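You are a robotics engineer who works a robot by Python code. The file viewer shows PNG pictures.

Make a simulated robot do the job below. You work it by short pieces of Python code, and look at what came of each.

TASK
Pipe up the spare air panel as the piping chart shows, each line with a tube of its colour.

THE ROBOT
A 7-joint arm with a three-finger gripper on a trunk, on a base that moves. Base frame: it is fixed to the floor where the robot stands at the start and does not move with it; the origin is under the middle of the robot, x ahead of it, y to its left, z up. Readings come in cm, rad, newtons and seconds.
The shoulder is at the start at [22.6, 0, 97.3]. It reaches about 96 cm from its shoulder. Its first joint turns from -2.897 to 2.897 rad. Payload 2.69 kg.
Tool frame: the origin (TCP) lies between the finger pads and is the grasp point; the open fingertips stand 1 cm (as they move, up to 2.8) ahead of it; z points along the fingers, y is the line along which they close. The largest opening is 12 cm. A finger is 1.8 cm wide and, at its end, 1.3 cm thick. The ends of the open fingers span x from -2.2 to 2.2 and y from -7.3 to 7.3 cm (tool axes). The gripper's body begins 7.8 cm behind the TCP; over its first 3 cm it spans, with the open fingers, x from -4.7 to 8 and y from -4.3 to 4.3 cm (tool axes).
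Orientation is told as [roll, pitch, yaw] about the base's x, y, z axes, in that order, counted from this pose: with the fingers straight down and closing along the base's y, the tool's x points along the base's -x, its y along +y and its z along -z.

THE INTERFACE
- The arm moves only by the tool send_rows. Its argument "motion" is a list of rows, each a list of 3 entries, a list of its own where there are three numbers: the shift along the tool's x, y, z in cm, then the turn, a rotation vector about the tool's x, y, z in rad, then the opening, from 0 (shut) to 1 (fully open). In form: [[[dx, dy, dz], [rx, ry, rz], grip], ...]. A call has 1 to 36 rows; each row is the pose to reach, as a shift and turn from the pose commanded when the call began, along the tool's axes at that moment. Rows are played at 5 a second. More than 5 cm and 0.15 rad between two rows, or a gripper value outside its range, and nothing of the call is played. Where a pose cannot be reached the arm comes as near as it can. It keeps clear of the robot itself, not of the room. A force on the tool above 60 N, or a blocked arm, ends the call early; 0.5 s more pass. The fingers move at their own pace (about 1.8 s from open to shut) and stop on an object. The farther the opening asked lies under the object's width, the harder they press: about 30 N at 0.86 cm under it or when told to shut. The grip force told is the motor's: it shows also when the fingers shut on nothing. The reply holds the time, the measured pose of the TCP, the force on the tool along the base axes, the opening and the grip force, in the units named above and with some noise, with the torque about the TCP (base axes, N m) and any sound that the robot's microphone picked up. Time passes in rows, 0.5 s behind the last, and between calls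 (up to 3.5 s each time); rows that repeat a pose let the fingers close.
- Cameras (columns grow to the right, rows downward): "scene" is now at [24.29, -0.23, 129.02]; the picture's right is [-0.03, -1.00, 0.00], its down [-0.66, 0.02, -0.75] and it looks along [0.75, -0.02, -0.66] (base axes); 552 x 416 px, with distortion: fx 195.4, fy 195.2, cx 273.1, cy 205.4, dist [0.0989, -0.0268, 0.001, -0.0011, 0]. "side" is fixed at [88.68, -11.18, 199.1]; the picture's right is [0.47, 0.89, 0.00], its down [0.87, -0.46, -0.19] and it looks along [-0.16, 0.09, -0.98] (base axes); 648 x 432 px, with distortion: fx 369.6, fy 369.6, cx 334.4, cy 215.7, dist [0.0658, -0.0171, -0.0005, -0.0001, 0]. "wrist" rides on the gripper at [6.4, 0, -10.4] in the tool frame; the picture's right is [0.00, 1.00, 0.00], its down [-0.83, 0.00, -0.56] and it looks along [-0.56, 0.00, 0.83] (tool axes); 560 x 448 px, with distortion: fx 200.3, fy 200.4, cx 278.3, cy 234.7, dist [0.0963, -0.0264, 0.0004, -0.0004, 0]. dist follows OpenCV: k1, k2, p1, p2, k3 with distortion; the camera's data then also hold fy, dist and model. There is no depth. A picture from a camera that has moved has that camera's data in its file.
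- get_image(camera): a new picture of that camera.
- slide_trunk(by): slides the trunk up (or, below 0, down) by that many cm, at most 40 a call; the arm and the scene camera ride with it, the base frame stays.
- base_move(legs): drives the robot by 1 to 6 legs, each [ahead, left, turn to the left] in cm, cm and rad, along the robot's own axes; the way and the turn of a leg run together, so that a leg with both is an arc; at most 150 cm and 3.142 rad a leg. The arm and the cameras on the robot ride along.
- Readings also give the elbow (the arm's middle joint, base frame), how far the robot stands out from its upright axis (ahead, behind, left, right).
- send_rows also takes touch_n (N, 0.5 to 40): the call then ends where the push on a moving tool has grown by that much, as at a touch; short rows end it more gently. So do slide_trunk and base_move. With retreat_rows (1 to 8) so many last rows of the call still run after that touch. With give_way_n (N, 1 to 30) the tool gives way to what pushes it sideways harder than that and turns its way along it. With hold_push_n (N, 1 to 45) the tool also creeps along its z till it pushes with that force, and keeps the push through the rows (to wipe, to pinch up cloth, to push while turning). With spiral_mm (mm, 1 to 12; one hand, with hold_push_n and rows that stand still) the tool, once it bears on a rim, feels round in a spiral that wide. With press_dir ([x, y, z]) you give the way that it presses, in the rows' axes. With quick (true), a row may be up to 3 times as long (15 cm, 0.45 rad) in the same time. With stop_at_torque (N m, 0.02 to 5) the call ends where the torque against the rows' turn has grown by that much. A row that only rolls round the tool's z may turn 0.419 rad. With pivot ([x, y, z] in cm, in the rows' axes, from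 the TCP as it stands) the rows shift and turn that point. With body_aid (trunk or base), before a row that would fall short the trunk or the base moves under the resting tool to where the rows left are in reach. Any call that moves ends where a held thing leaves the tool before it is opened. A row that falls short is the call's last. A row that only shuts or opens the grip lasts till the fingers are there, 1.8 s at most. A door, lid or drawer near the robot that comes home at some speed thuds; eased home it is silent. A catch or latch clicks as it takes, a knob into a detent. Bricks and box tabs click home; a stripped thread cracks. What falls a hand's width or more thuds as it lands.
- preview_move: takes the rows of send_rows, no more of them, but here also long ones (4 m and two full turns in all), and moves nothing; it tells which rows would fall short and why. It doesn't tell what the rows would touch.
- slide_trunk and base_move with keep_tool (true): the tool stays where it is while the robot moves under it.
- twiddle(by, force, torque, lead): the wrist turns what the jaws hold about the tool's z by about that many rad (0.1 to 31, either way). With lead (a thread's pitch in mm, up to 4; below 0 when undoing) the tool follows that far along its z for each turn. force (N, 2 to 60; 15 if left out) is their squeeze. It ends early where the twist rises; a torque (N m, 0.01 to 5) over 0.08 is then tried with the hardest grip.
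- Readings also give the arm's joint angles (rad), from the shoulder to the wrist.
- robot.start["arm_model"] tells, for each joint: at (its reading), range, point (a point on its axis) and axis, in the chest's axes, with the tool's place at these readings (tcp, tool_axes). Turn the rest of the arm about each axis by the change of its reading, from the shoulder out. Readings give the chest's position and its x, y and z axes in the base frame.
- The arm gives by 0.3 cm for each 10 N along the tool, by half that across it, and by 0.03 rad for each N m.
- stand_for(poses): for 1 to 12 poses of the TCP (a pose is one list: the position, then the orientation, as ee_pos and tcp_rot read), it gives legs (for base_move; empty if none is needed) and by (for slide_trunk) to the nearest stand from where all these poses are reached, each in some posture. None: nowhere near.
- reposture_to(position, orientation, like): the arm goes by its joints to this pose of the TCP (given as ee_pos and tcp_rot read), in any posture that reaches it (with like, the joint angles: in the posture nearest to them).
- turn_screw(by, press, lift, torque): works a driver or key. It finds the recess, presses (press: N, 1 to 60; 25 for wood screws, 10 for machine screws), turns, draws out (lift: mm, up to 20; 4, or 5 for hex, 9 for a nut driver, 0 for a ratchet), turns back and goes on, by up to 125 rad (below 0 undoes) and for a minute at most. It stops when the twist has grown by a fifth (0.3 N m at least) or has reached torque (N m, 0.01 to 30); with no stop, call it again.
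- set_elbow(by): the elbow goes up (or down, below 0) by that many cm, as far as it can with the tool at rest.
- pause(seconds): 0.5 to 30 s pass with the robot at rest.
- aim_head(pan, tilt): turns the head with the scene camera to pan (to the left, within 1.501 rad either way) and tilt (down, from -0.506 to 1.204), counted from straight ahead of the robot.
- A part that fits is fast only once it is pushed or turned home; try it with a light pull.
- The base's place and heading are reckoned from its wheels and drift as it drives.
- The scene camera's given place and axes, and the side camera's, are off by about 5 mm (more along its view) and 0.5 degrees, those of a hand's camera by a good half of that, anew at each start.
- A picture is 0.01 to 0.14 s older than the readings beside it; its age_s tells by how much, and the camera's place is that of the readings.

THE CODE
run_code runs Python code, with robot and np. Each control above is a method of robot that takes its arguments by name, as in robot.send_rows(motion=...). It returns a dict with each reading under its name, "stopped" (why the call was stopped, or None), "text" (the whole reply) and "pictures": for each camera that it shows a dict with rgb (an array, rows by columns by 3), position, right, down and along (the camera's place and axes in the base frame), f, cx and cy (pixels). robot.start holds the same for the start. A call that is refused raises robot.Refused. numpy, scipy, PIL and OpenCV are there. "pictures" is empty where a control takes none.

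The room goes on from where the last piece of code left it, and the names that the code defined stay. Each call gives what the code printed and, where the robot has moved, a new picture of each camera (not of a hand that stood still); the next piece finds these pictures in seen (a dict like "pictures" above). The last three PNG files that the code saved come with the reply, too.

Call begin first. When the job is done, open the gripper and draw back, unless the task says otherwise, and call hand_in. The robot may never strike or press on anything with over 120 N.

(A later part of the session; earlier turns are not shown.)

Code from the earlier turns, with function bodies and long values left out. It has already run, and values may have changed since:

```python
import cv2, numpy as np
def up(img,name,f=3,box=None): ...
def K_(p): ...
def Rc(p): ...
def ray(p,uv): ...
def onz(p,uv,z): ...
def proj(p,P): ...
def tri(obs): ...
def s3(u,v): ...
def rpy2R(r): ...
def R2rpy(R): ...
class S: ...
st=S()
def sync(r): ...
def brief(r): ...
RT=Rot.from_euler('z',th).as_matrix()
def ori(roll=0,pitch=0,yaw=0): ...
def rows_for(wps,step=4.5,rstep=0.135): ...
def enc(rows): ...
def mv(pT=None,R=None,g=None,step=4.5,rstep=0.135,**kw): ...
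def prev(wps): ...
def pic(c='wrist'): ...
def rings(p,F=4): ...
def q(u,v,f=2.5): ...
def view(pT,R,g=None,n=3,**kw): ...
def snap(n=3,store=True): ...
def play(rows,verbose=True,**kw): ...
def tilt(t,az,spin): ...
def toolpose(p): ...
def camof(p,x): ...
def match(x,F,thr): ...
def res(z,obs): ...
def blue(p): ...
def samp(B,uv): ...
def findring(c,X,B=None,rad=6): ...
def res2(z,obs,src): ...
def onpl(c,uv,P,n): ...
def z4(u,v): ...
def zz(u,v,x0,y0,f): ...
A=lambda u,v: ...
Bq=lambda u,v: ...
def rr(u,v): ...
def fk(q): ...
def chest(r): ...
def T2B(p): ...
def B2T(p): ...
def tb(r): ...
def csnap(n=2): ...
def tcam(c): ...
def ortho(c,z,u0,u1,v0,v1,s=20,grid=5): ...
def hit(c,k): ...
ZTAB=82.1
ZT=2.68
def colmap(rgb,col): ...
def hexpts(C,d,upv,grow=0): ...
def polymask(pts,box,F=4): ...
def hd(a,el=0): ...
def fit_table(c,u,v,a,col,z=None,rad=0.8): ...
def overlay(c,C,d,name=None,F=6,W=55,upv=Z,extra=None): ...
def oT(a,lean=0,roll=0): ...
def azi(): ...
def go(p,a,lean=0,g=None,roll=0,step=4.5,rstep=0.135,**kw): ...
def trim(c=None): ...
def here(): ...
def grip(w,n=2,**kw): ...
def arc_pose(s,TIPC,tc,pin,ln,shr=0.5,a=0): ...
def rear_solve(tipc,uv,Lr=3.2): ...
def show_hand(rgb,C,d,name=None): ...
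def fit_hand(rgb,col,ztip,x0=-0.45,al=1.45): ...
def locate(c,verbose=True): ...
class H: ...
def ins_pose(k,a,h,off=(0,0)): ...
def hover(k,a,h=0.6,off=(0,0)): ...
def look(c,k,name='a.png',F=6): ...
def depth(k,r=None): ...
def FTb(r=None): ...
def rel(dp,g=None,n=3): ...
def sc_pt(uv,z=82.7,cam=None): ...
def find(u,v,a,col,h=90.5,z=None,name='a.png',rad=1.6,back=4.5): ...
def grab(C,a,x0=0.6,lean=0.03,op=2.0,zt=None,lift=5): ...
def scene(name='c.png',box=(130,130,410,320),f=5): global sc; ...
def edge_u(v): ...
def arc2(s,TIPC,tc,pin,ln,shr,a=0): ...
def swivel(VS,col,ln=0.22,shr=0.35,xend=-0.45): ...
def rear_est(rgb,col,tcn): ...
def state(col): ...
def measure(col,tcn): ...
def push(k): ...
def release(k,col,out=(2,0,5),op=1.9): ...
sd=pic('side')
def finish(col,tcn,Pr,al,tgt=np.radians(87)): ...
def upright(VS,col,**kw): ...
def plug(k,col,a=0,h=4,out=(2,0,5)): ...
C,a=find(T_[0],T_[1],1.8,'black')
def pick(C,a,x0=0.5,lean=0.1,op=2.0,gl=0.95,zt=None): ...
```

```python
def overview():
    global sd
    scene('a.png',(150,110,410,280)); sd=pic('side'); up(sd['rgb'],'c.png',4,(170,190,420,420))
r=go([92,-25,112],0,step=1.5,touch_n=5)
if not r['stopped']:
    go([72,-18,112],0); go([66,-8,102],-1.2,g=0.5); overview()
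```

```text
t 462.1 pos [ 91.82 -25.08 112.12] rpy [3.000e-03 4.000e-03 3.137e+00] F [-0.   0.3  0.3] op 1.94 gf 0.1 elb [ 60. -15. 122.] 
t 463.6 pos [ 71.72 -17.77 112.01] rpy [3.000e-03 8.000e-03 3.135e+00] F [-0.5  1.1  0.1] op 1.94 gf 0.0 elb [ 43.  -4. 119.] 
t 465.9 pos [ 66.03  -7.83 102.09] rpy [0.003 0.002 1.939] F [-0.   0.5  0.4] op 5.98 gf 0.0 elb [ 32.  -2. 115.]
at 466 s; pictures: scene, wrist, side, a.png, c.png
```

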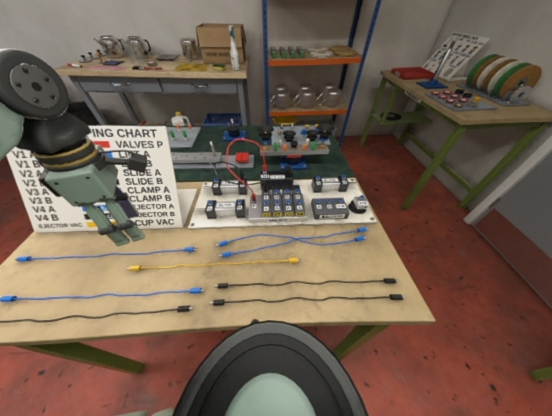

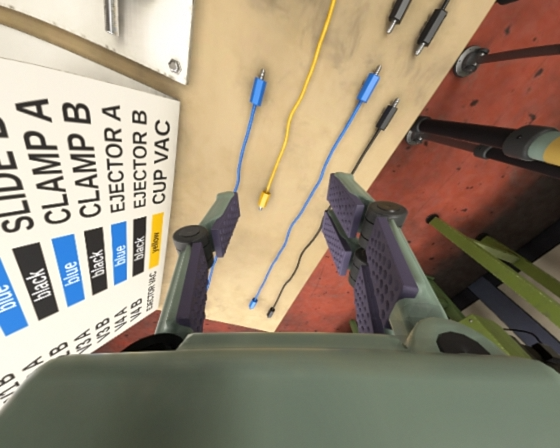

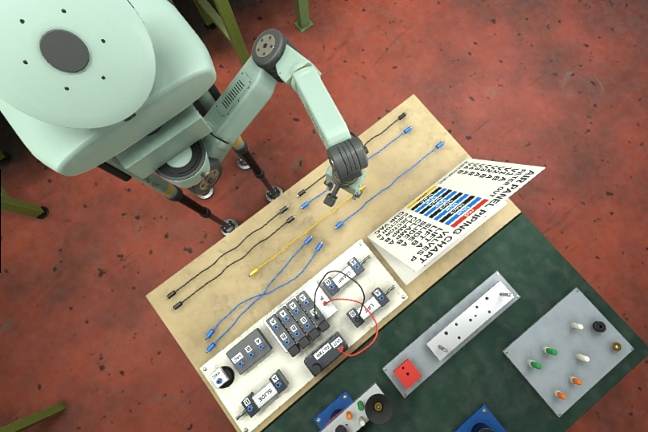

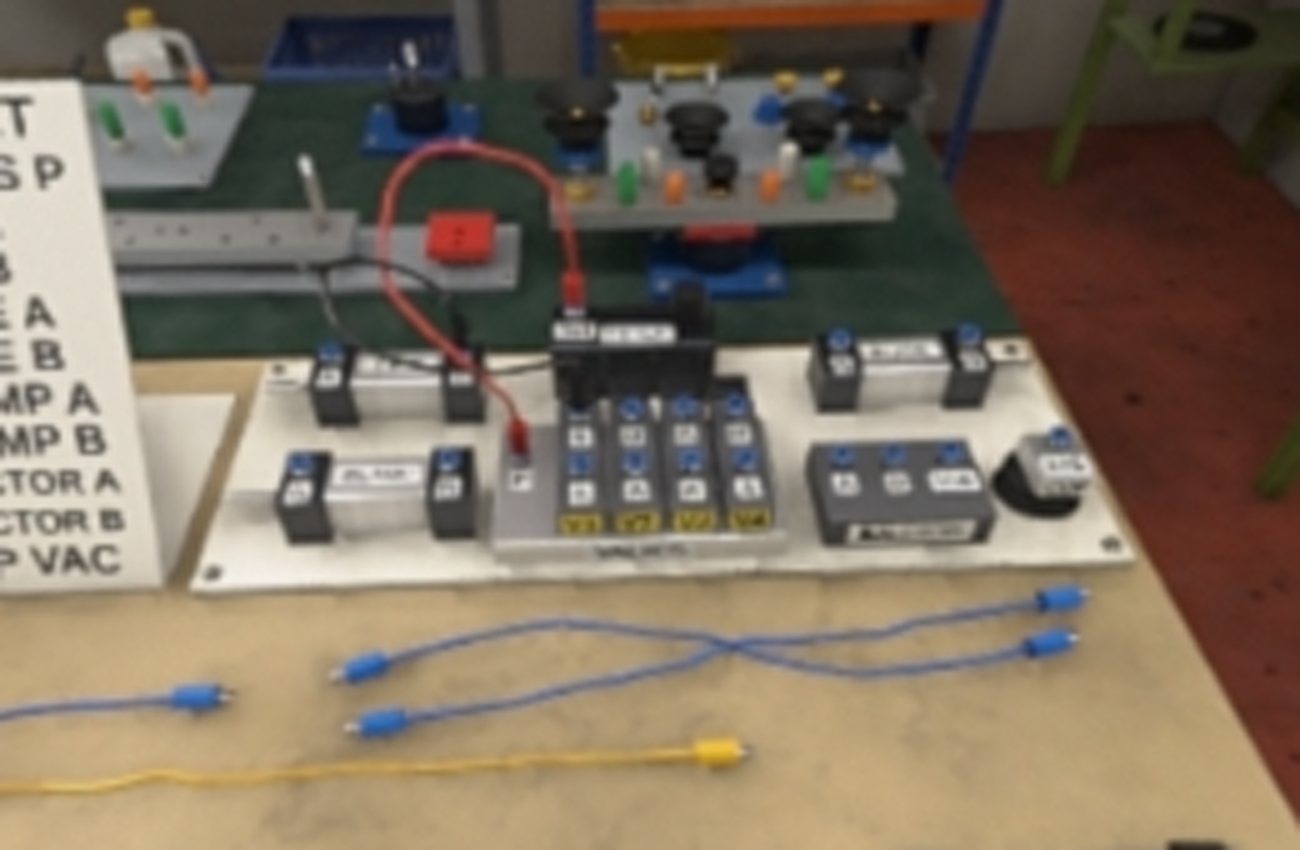

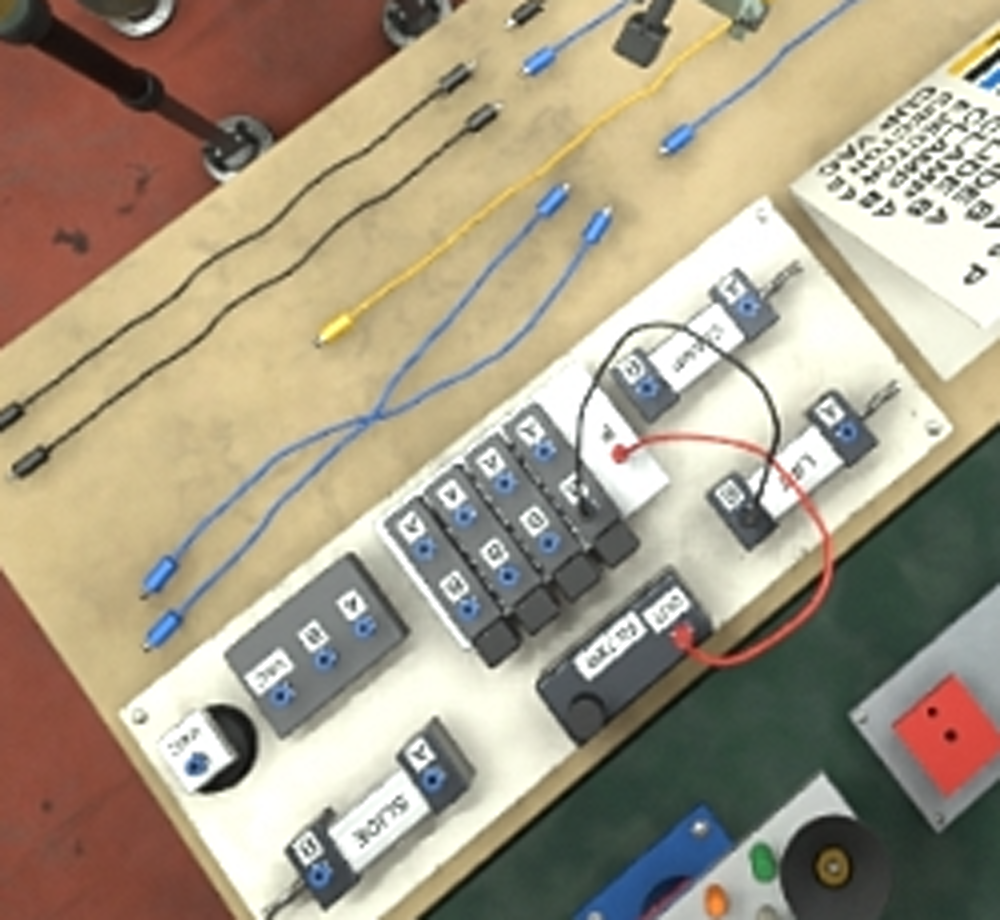

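```python
def swivel(VS,col,ln=0.22,shr=0.35,send=0.85):
    tc=H.C0+1.98*H.d0; tc[1]=0; pin=H.C0-(H.C0[0]-0.0)*H.d0; pin[1]=0
    R=oT(0,-ln); p=np.array([edge_u(VS)-0.22,VS,0])-R@tc
    p[2]=ZTAB+max(2.2*np.sin(ln)+ZT*np.cos(ln),-(R@tc)[2]+0.22)
    go(p+[-0.6,0,1.6],0,-ln,step=1.2,verbose=False); robot.pause(seconds=0.6); trim(csnap(2))
    r=go(p+[-0.6,0,-0.3],0,-ln,step=0.15,touch_n=3,verbose=False); dz=here()[2]-p[2]; print('floor',round(dz,2),end=' ')
    if dz>0.3 or not r['stopped']: print('!!! floor odd'); return False
    mv(here()+[0,0,0.1],verbose=False)
    r=mv(here()+[1.1,0,0],step=0.1,touch_n=3,verbose=False); du=here()[0]-p[0]; print('wall',round(du,2),end=' ')
    if abs(du)>0.35: print('!!! wall odd'); return False
    c=trim(csnap(2)); TIPC=c['t']+c['R']@tc; TIPC[2]=ZTAB+0.25; TIPC[0]=0.5*(TIPC[0]+edge_u(VS)-0.22); H.TIPC=TIPC; ims=[]
    for s0,s1 in[(0,.35),(.35,.65),(.65,send)]:
        r=play([arc2(s,TIPC,tc,pin,ln,shr) for s in np.linspace(s0,s1,8)[1:]],verbose=False)
        print(' F',np.round(FTb(),1),r['opening'],end=''); ims.append(pic()['rgb'][160:250,255:310])
        if r['opening']<1.05 or r['stopped']: print('!!! lost'); up(np.hstack(ims),'b.png',6); return False
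    for i in range(5):
        F,h,s_=rel([0,0,-0.1])
        if F[2]>3: break
    H.ims=ims
    return True
def finish(col,tcn,Pr,al,tgt=np.radians(87)):
    # level the hand about the rear of the sleeve, then bring the tip under it
    R=RT.T@st.R; Pw=here()+R@Pr; R1=oT(0,0); th_=np.arctan2(-(R@(tcn-Pr))[2],(R@(tcn-Pr))[0])
    dx=3.0*(np.cos(th_)-np.cos(tgt)); dz=3.0*(np.sin(tgt)-np.sin(th_))*0.5
    mv(Pw+[np.clip(dx*0.9,-0.12,1.2),0,dz]-R1@Pr,RT@R1,step=0.12,rstep=0.02,verbose=False)
    for i in range(10):
        F=FTb(); e=B2T(st.r['ee_pos'])[2]-ZTAB-4.35
        if e<0.05 and F[2]>4: break
        rel([0,0,-np.clip(e+max(0,7-F[2])/30,0.1,0.3)])
    tcn,Pr,al=state(col); F=FTb(); H.alw=al
    mv(here()+[-0.12,0,F[2]/24+0.1],step=0.2,verbose=False); grip(0.0,4,verbose=False)
    return tcn
def upright(VS,col,**kw):
    if not swivel(VS,col,**kw): return False
    print(); tcn,Pr,al=state(col)
    if al<0.9 or Pr[0]<-1.05 or Pr[0]>0.7: print('!!! odd pose'); return False
    tcn=finish(col,tcn,Pr,al); measure(col,tcn)
    xi=H.tip[0]-0.22*np.cos(H.al); good=abs(xi-tcn[0]+0.14)<0.15
    H.tip[2]=0.5*(H.tip[2]+tcn[2]+0.22)
    H.al=0.5*(H.al+H.alw); H.tip[0]=0.5*(xi+tcn[0])+0.22*np.cos(H.al); print('tip',np.round(H.tip,2),'al',round(np.degrees(H.al),1),'agree',good)
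    return good
C,a=find(70.7,-12.8,-1.57,'blue',rad=0.8)
if grab(C,a,x0=0.5):
    go([68,-21,93],-0.8,step=2.5,rstep=0.1)
    go([73,-18.5,89],0,step=2.5,rstep=0.1)
    scene(box=(100,130,400,300),f=4)
```

```text
sleeve [ 70.77 -12.73  -1.57] score 0.79 q [-1.703, 1.761, 1.4, 1.986, 1.321, 1.653, 1.265]
table touch -0.02
in hand [0.43 0.13 2.21] open 1.41 gf 13.4
open 1.41
t 479.9 pos [ 68.3  -20.86  92.95] rpy [0.007 0.003 2.346] F [ 0.7  0.9 -0.6] op 1.41 gf 13.1 elb [ 37.  -2. 115.] 
t 481.9 pos [ 73.2  -18.31  89.03] rpy [ 3.00e-03 -7.00e-03  3.14e+00] F [ 0.3  1.  -0.3] op 1.41 gf 13.1 elb [ 41.  -2. 115.]
at 482 s; pictures: scene, wrist, side, a.png, b.png, c.png
```

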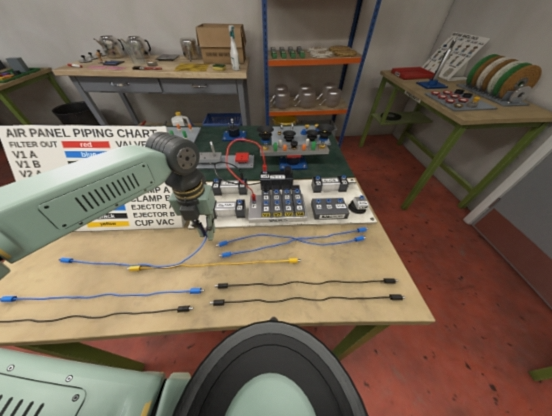

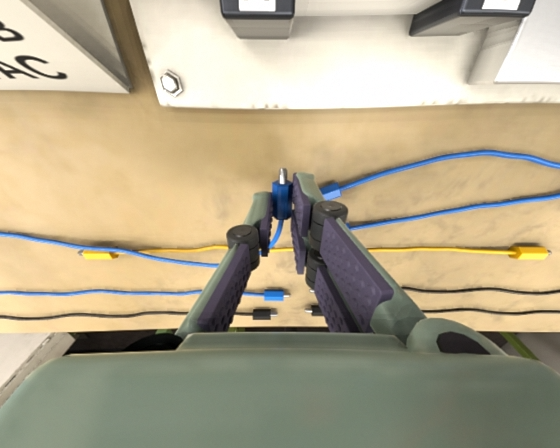

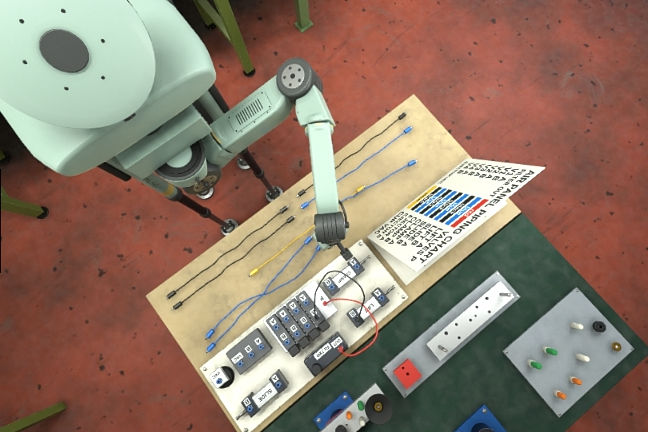

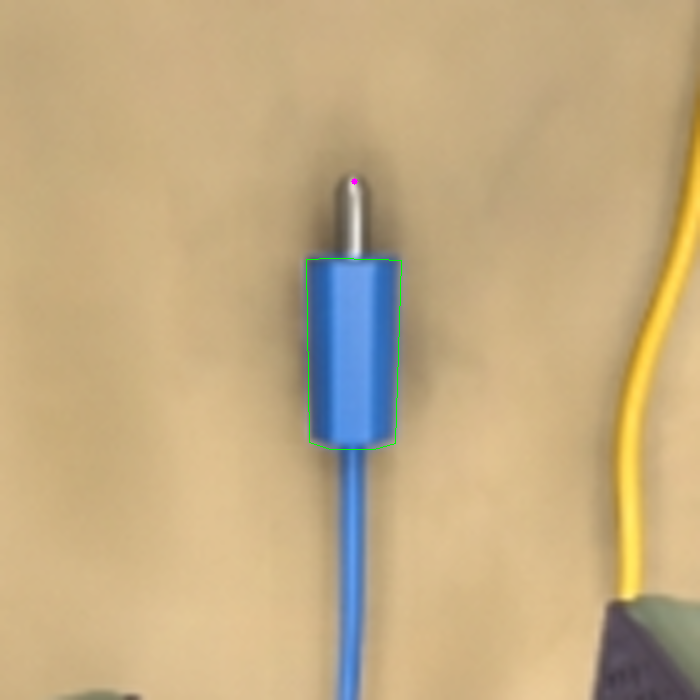

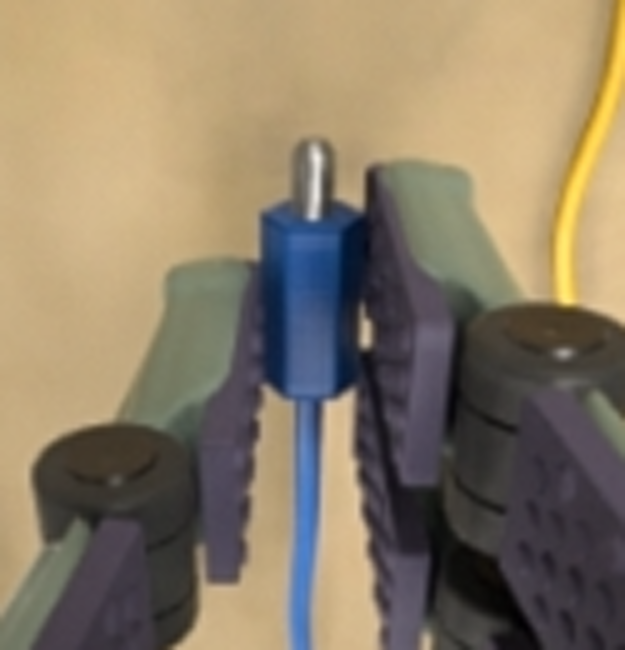

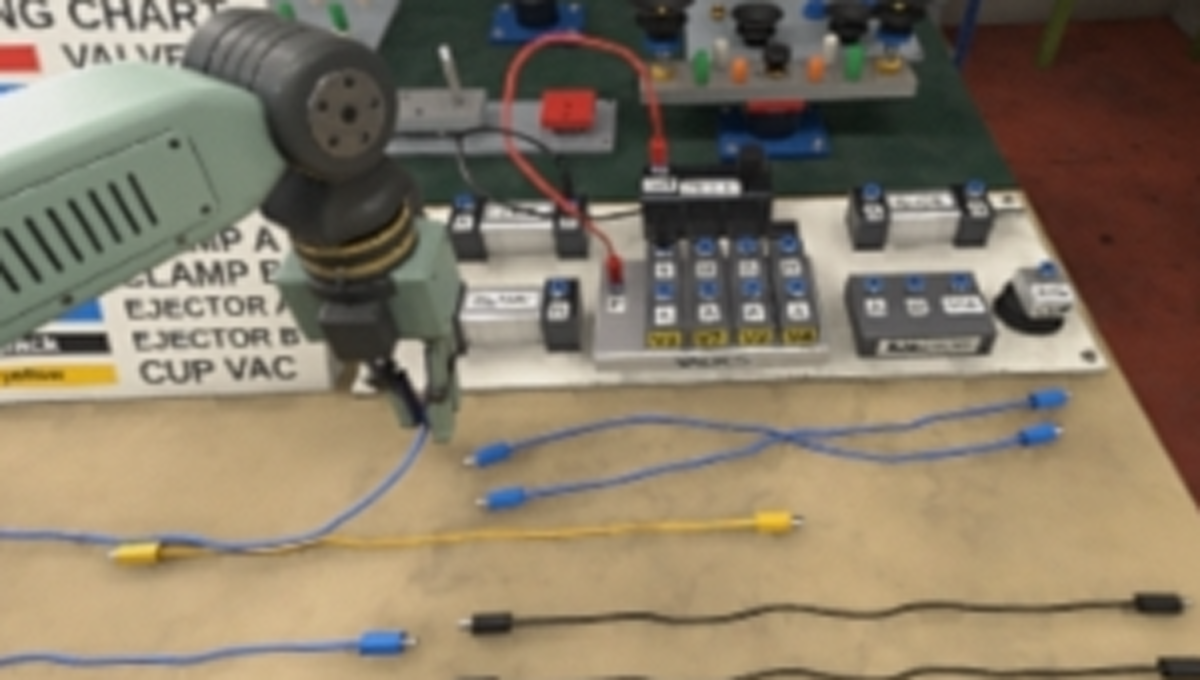

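```python
ok=upright(-18,'blue')
```

```text
floor 0.11 wall -0.04  F [-10.6  -0.7  -1.8] 1.41 F [-5.5 -0.9  1.5] 1.24 F [-3.6  0.   0.8] 1.24
tip [0.45 0.   3.89] rear [-0.1   0.    0.74] al 80 g 5.8 F [-2.5 -0.9  4.5] 1.24
tip [0.14 0.01 3.95] rear [0.07 0.   0.75] al 89 g 5.5 F [-2.7 -0.   6.6] 1.24
ztip 4.15 x 0.02 wall x 0.14 al 91.0 [3.  5.5] open 1.24
tip [0.08 0.   4.16] al 89.9 agree True
at 513 s; pictures: scene, wrist, side, b.png, a.png
```

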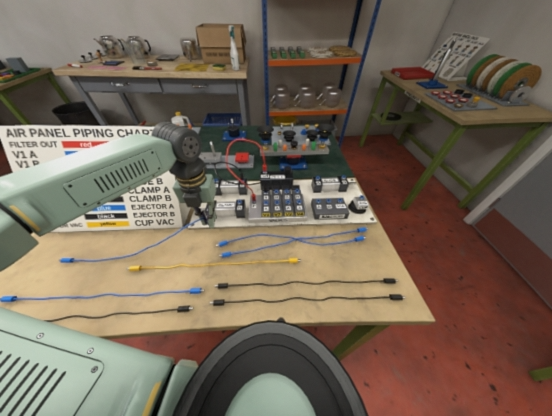

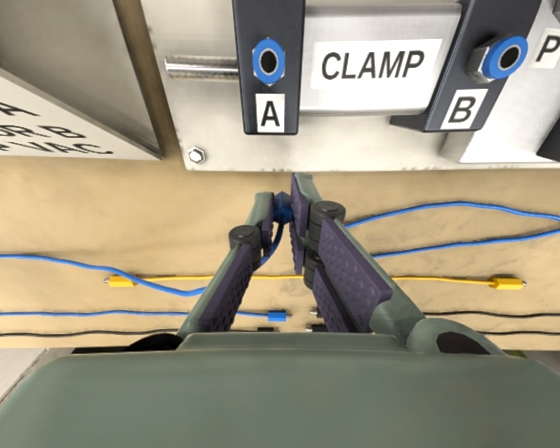

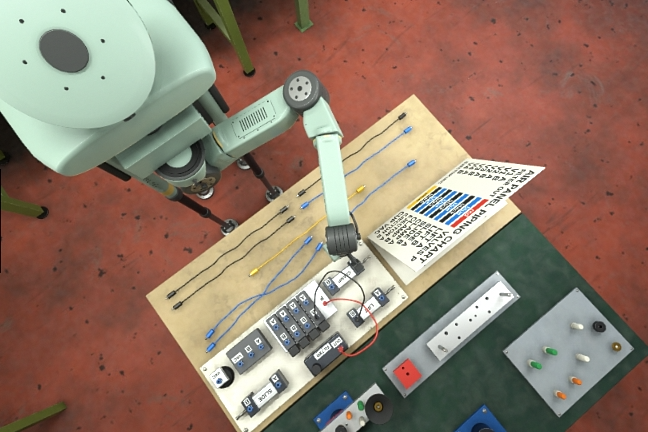

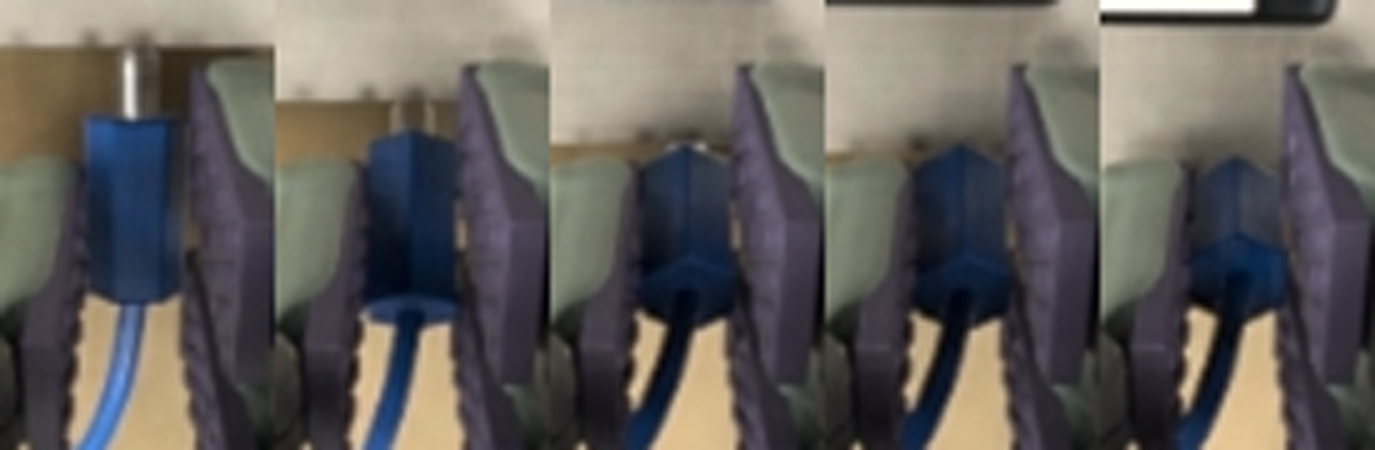

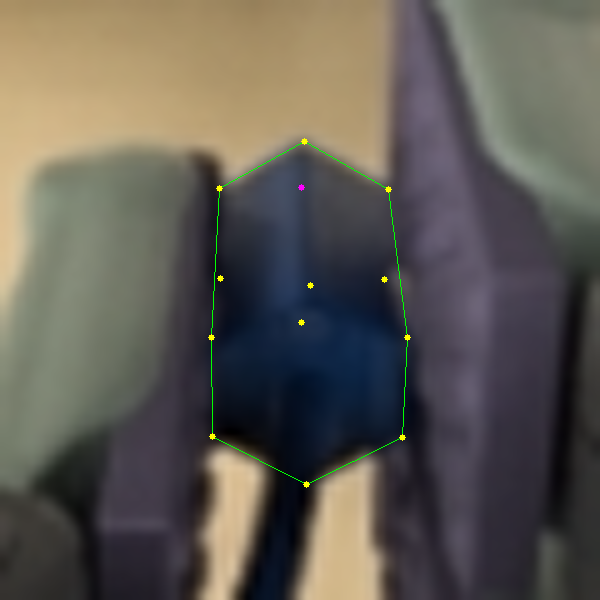

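```python
go([72,-21,95],0,step=2.5,verbose=False)
go([73,-36,97],0,step=2.5,verbose=False)
plug('V1A','blue',0,3,out=(0,-1.5,7))
scene(box=(100,130,400,300),f=4)
```

```text
t 521.1 pos [ 83.4  -35.42  95.97] rpy [3.000e-03 0.000e+00 3.135e+00] F [-0.1  0.7 -0.7] op 1.24 gf 29.6 elb [ 58. -10. 116.] 
rings ['EB', 'EA', 'V4A', 'V3A', 'V4B', 'V3B', 'V2B', 'CB'] corr [ 0.1  -0.05  0.01] res 0.3
rings ['EA', 'V4A', 'V3A', 'V1A', 'V4B', 'V3B', 'V2B', 'CB', 'CA'] corr [-0.02 -0.03 -0.06] res 1.3
tip-ring [-0.02  0.11  0.53]
first touch [-0.11  0.03 -0.21] [ 0.2  1.2 -1.3] True
   [0.  2.7 2.3] [-0.11  0.03 -0.21]  
   [-0.1  1.4  4.5] [-0.07  0.08 -0.35]  
   [0.4 1.5 6.4] [-0.02 -0.05 -0.37]  
   [0.4 2.7 7.9] [-0.11 -0.01 -0.53]  
   [0.1 1.4 9.9] [-0.27  0.03 -0.6 ]  
   [ 0.4  1.7 11.9] [-0.27  0.03 -0.65]  
   [0.5 0.4 9. ] [-0.13  0.01 -0.86] ['heard: snap'] 
   [ 0.4 -0.5 11.3] [-0.02  0.02 -0.99]  
   [ 0.8  1.3 15.1] [-0.02  0.03 -0.99]  
   [ 0.1  2.2 19.4] [-0.01  0.03 -0.99]  
pull [-1.   0.1 -7.4] [-0.02  0.03 -0.99] []
t 545.7 pos [ 83.37 -36.8  101.14] rpy [ 2.000e-03 -4.000e-03  3.139e+00] F [-0.5  0.2 -0.4] op 1.89 gf 0.0 elb [ 58. -11. 118.]
at 546 s; pictures: scene, wrist, side, a.png, c.png
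```

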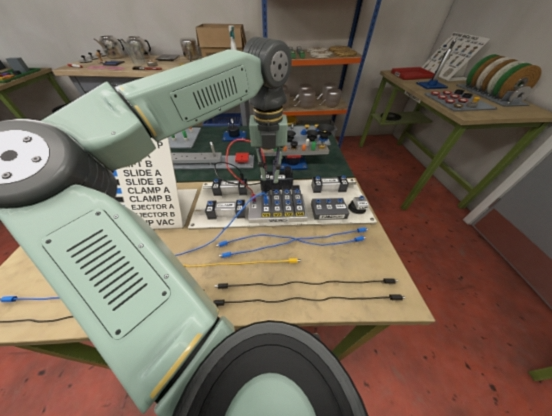

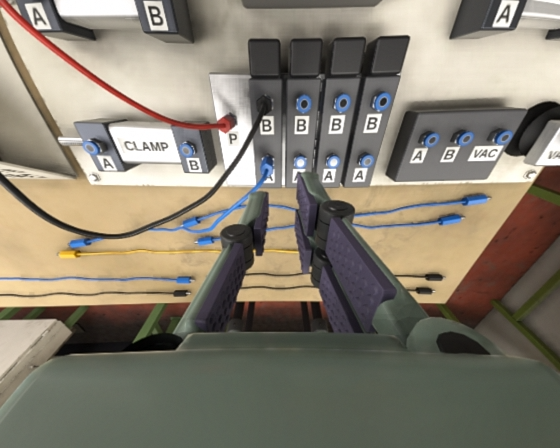

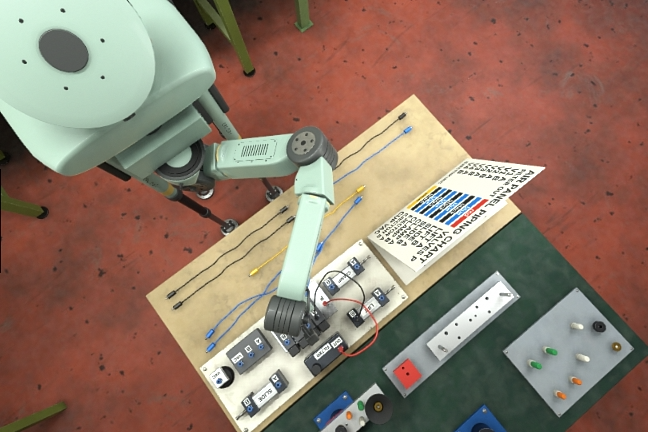

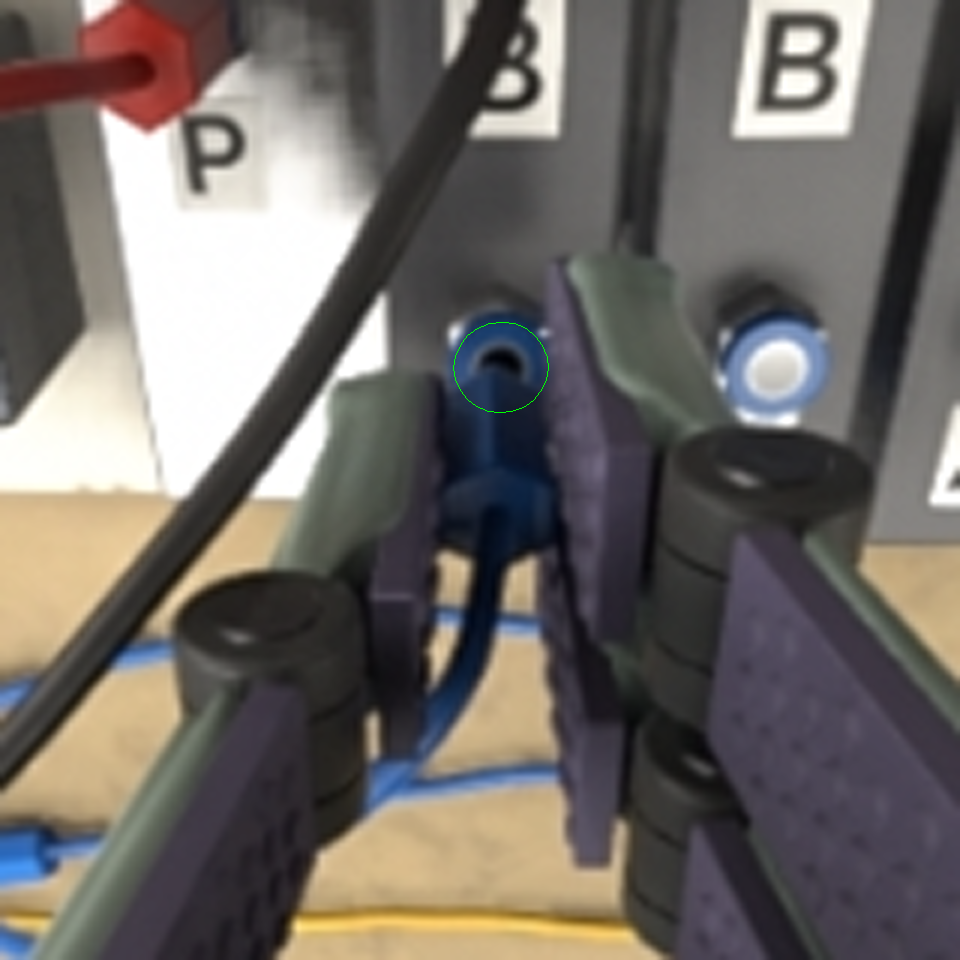

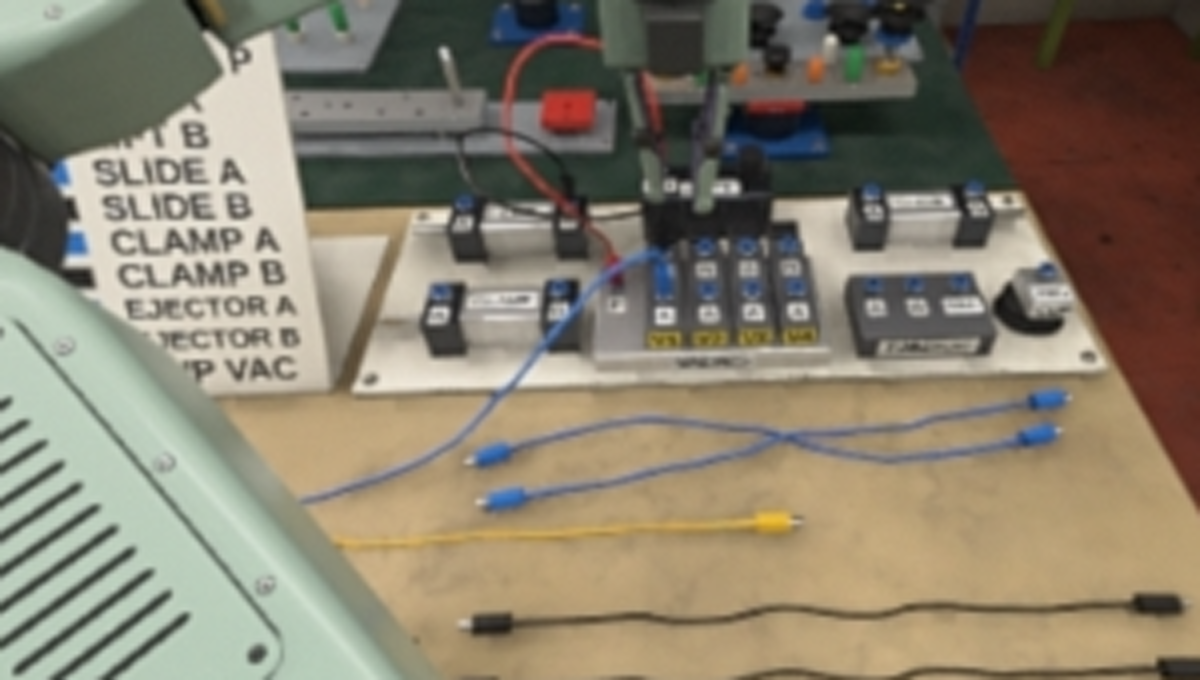

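```python
c=csnap(1); T_=onz(c,(77,244),82.7); print(T_)
go([72,-34,104],0,step=2.5,verbose=False)
go([68,-14,100],1.0,g=0.5,verbose=False)
C,a=find(T_[0],T_[1],1.7,'blue')
```

```text
[67.91771518 -2.60689242 82.7       ]
sleeve [68.19 -3.37  1.73] score 0.78 q [-1.798, 1.906, 1.487, 2.011, 1.227, 1.499, -1.913]
at 553 s; pictures: scene, wrist, side, a.png
```

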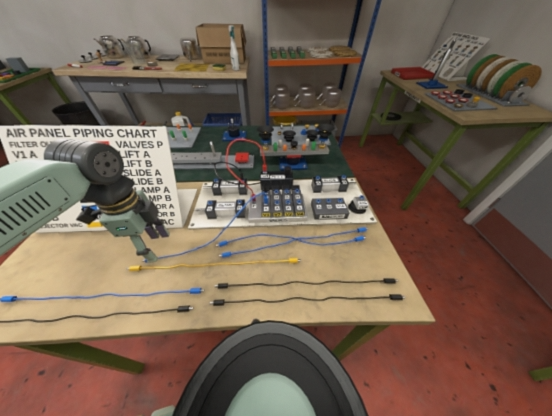

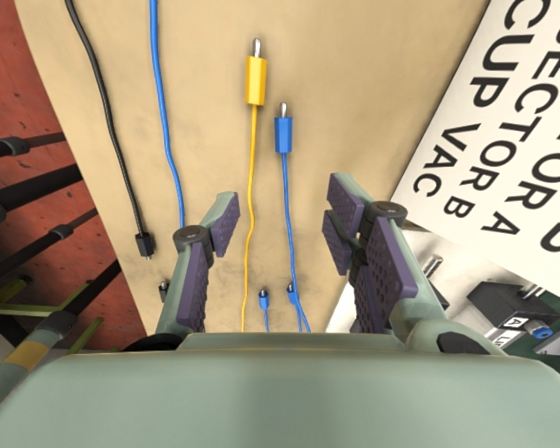

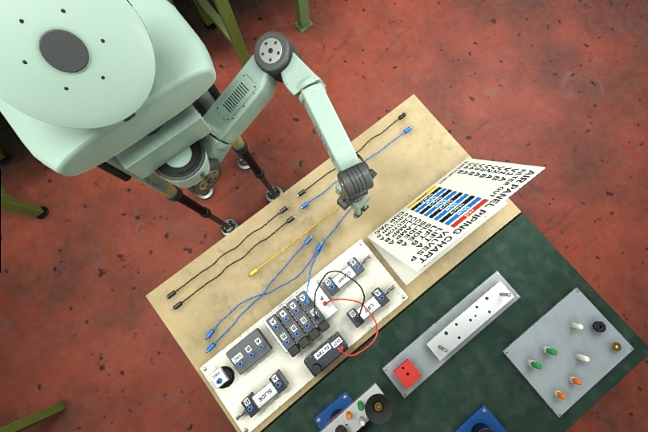

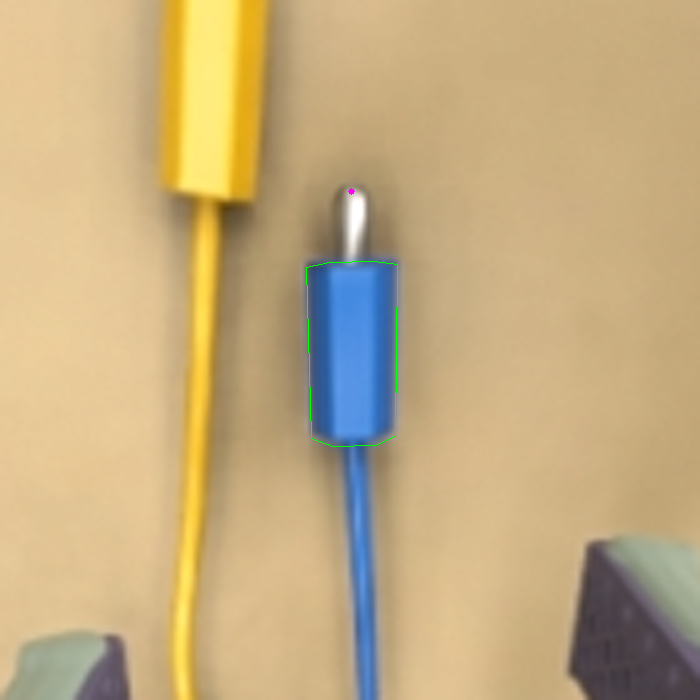

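```python
H.shift=0.4
if grab(C,a,x0=0.55):
    go([69,-10,93],1.0,step=2.5,rstep=0.1,verbose=False)
    go([73,-18,89],0,step=2.5,rstep=0.1,verbose=False)
    ok=upright(-18,'blue')
    scene(box=(100,130,400,300),f=4)
```

```text
table touch -0.1
in hand [0.67 0.16 2.18] open 1.38 gf 11.7
open 1.38
floor 1.65 !!! floor odd
at 573 s; pictures: scene, wrist, side, b.png, c.png
```

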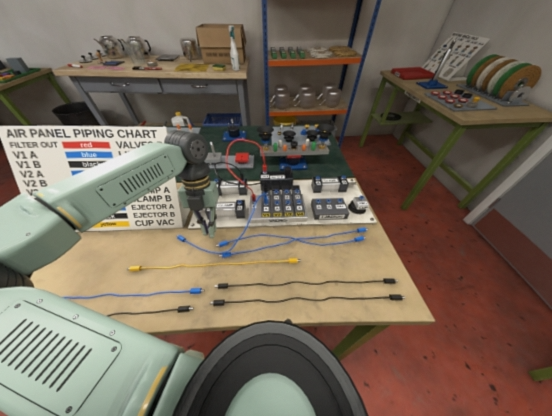

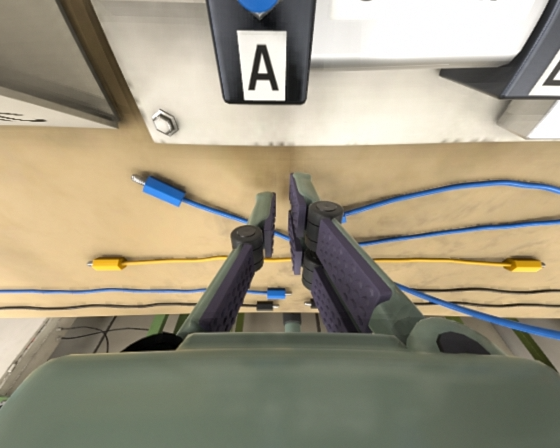

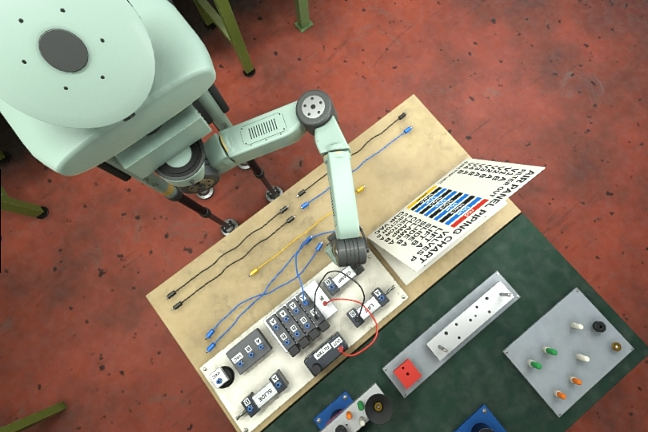

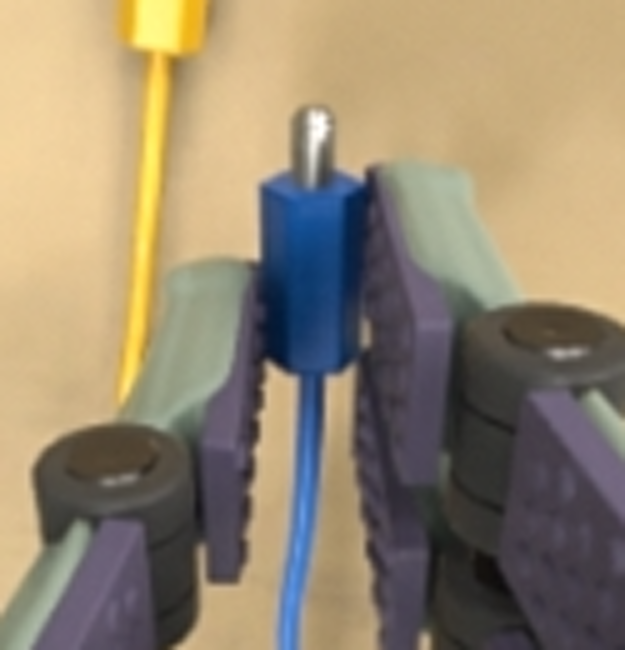

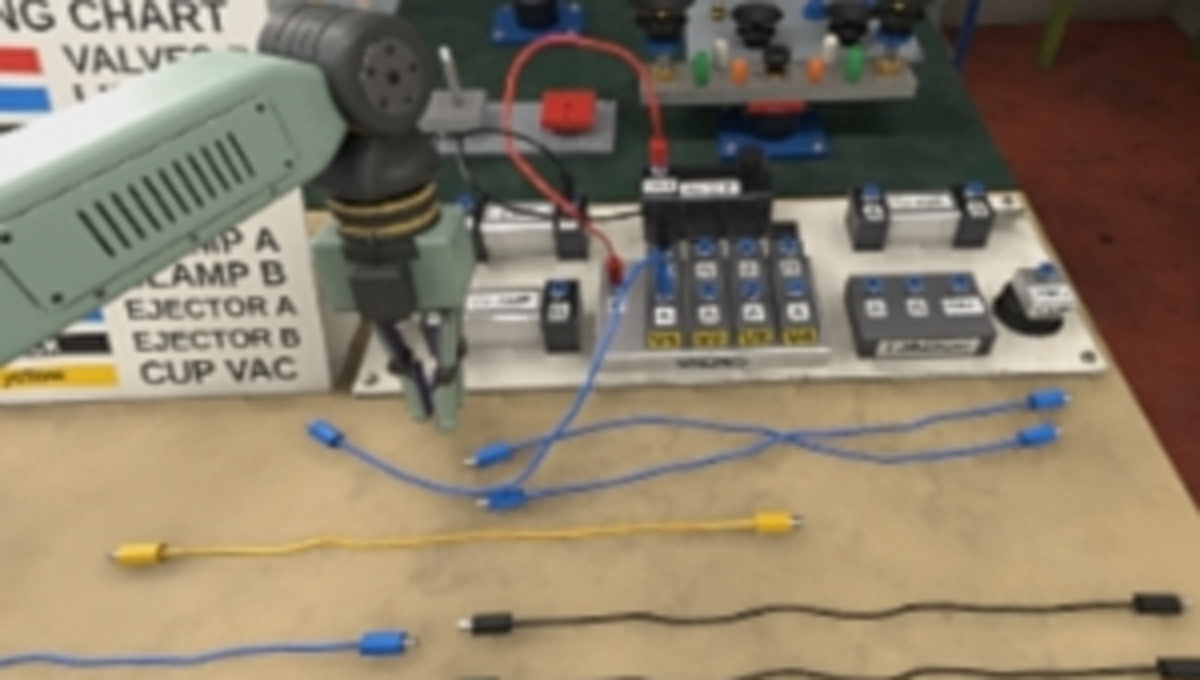

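```python
print(st.r['text'][-400:])
c=csnap(1); T_=onz(c,(164,191),82.7); T2=onz(c,(135,178),82.7); a_=np.arctan2(*(T2-T_)[[1,0]]); print(T_,a_)
def grab(C,a,x0=0.5,lean=0.0,op=2.0,zt=None,lift=5):
    p=pick(C,a,x0,lean,op,zt=zt)
    dz=B2T(st.r['ee_pos'])[2]-p[2]
    if dz>0.25: print('!!! touched early',dz); return False
    mv(here()+[0,0,0.03],verbose=False); grip(0.0,4,verbose=False)
    c=csnap(1); H.C0=c['R'].T@(C-c['t']); H.d0=c['R'].T@hd(a); print('in hand',np.round(H.C0,2),'open',st.r['opening'],'gf',st.r['grasp_force'])
    mv(here()+[0,0,lift],step=1.5,verbose=False); c=csnap(1); up(c['rgb'],'b.png',4,(220,140,345,270)); print('open',st.r['opening']); H.ref0=c['rgb']
    return st.r['opening']>1.1
mv(here()+[-2,0,4],verbose=False)
C,a=find(T_[0],T_[1],a_,'blue')
```

```text
out the tool's z of: [3.491, -2.269]
trunk travel left (down, up): [-60.8, 0.5]
robot x, y, heading: [20.69, -33.53, 0.186]
stands out: [72.5, 30.6, 40.8, 30.6]
chest position: [32.89, -30.86, 103.11]
chest axes: [[0.9833, 0.1821, 0.0], [-0.1821, 0.9833, 0.0], [0.0, 0.0, 1.0]]
head pan, tilt: [-0.031, 0.799]
stopped in row 1: the held thing left the tool; the commanded pose is now the measured one
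[74.838418   -9.20975041 82.7       ] 0.9783816695573501
sleeve [74.89 -9.32  0.97] score 0.79 q [-1.639, 1.899, 1.468, 2.032, 1.232, 1.517, -1.375]
at 577 s; pictures: scene, wrist, side, a.png
```

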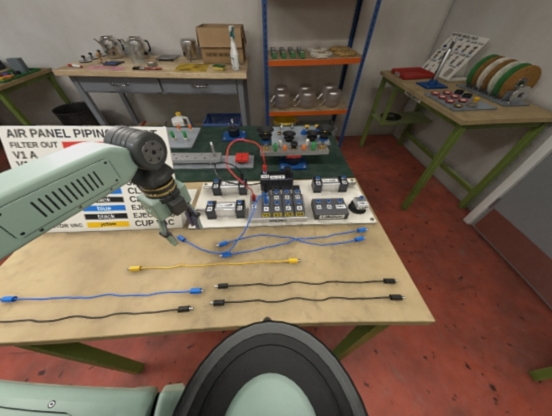

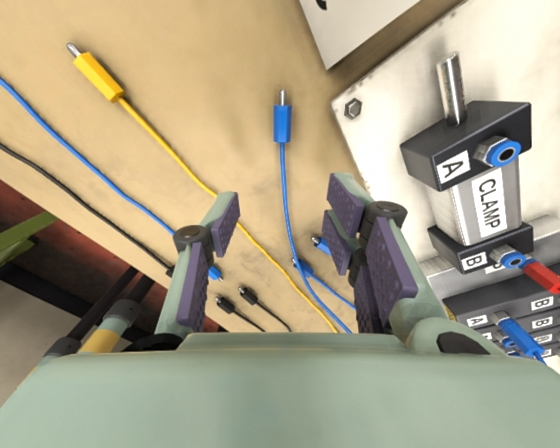

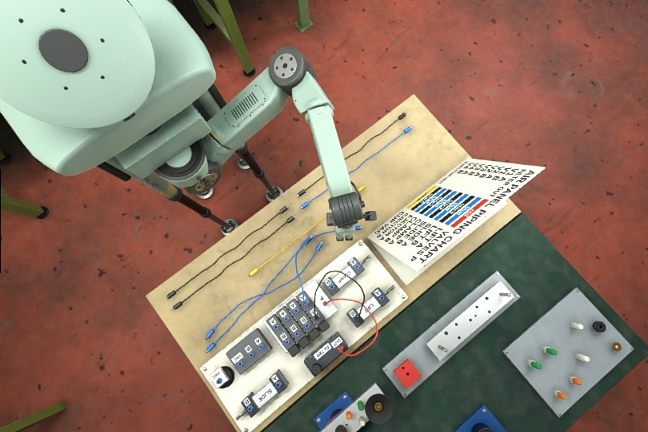

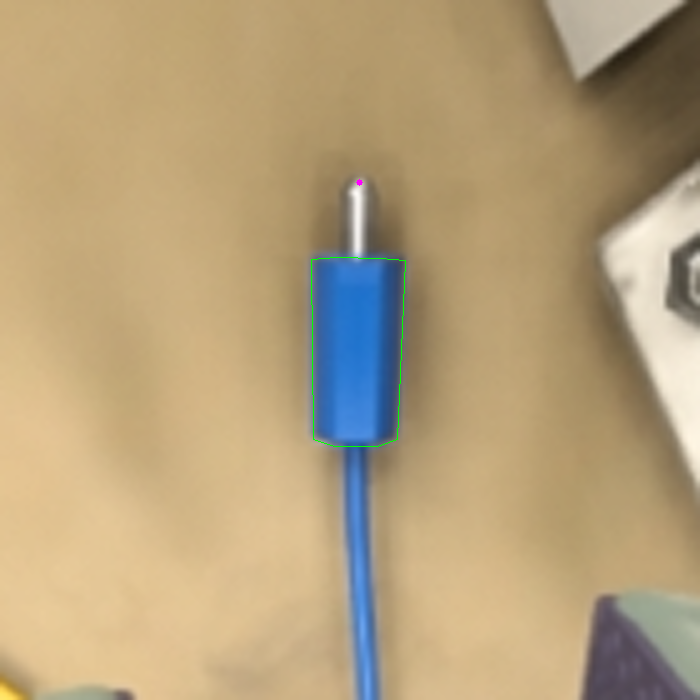

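```python
def swivel(VS,col,ln=0.22,shr=0.35,send=0.85):
    tc=H.C0+1.98*H.d0; tc[1]=0; pin=H.C0-(H.C0[0]-0.0)*H.d0; pin[1]=0
    R=oT(0,-ln); p=np.array([edge_u(VS)-0.22,VS,0])-R@tc
    p[2]=ZTAB+max(2.2*np.sin(ln)+ZT*np.cos(ln),-(R@tc)[2]+0.22)
    if st.r['opening']<1.1: print('!!! empty'); return False
    go(p+[-0.6,0,1.6],0,-ln,step=1.2,verbose=False); robot.pause(seconds=0.6); c=trim(csnap(2)); ims=[c['rgb'][160:250,255:310]]
    r=go(p+[-0.6,0,-0.3],0,-ln,step=0.15,touch_n=3,verbose=False); dz=here()[2]-p[2]; print('floor',round(dz,2),end=' ')
    if dz>0.3 or not r['stopped']: print('!!! floor odd'); return False
    mv(here()+[0,0,0.1],verbose=False)
    r=mv(here()+[1.1,0,0],step=0.1,touch_n=3,verbose=False); du=here()[0]-p[0]; print('wall',round(du,2),end=' ')
    if abs(du)>0.35: print('!!! wall odd'); return False
    r=grip(0.95,3,verbose=False); print('gf',r['grasp_force'],end=' ')
    c=trim(csnap(2)); TIPC=c['t']+c['R']@tc; TIPC[2]=ZTAB+0.25; TIPC[0]=0.5*(TIPC[0]+edge_u(VS)-0.22); H.TIPC=TIPC
    for s0,s1 in[(0,.35),(.35,.65),(.65,send)]:
        r=play([arc2(s,TIPC,tc,pin,ln,shr) for s in np.linspace(s0,s1,8)[1:]],verbose=False)
        print(' F',np.round(FTb(),1),r['opening'],end=''); ims.append(pic()['rgb'][160:250,255:310])
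        if r['opening']<1.05 or r['stopped']: print('!!! lost'); up(np.hstack(ims),'b.png',6); return False
    for i in range(5):
        F,h,s_=rel([0,0,-0.1])
        if F[2]>3: break
    H.ims=ims
    return True
if grab(C,a,x0=0.45):
    go([73,-18,89],0,step=2,rstep=0.1,verbose=False)
    ok=upright(-18,'blue')
    scene(box=(100,130,400,300),f=4)
```

```text
table touch 0.04
in hand [ 0.61 -0.06  2.18] open 1.4 gf 30.2
open 1.4
floor -0.11 wall 0.03 gf 12.8  F [-9.2 -0.4  0.5] 1.4 F [-3.8  1.2 -0.9] 1.26 F [-2.3 -1.  -0.3] 1.26
tip [0.41 0.01 4.01] rear [0.21 0.   0.81] al 87 g 4.9 F [-0.7  0.   3.1] 1.26
tip [0.41 0.01 4.  ] rear [0.25 0.   0.81] al 87 g 5.1 F [-0.8 -2.   4.3] 1.26
ztip 4.19 x 0.29 wall x 0.41 al 89.5 [2.8 5.3] open 1.26
tip [0.36 0.   4.2 ] al 88.3 agree True
at 622 s; pictures: scene, wrist, side, b.png, a.png, c.png
```

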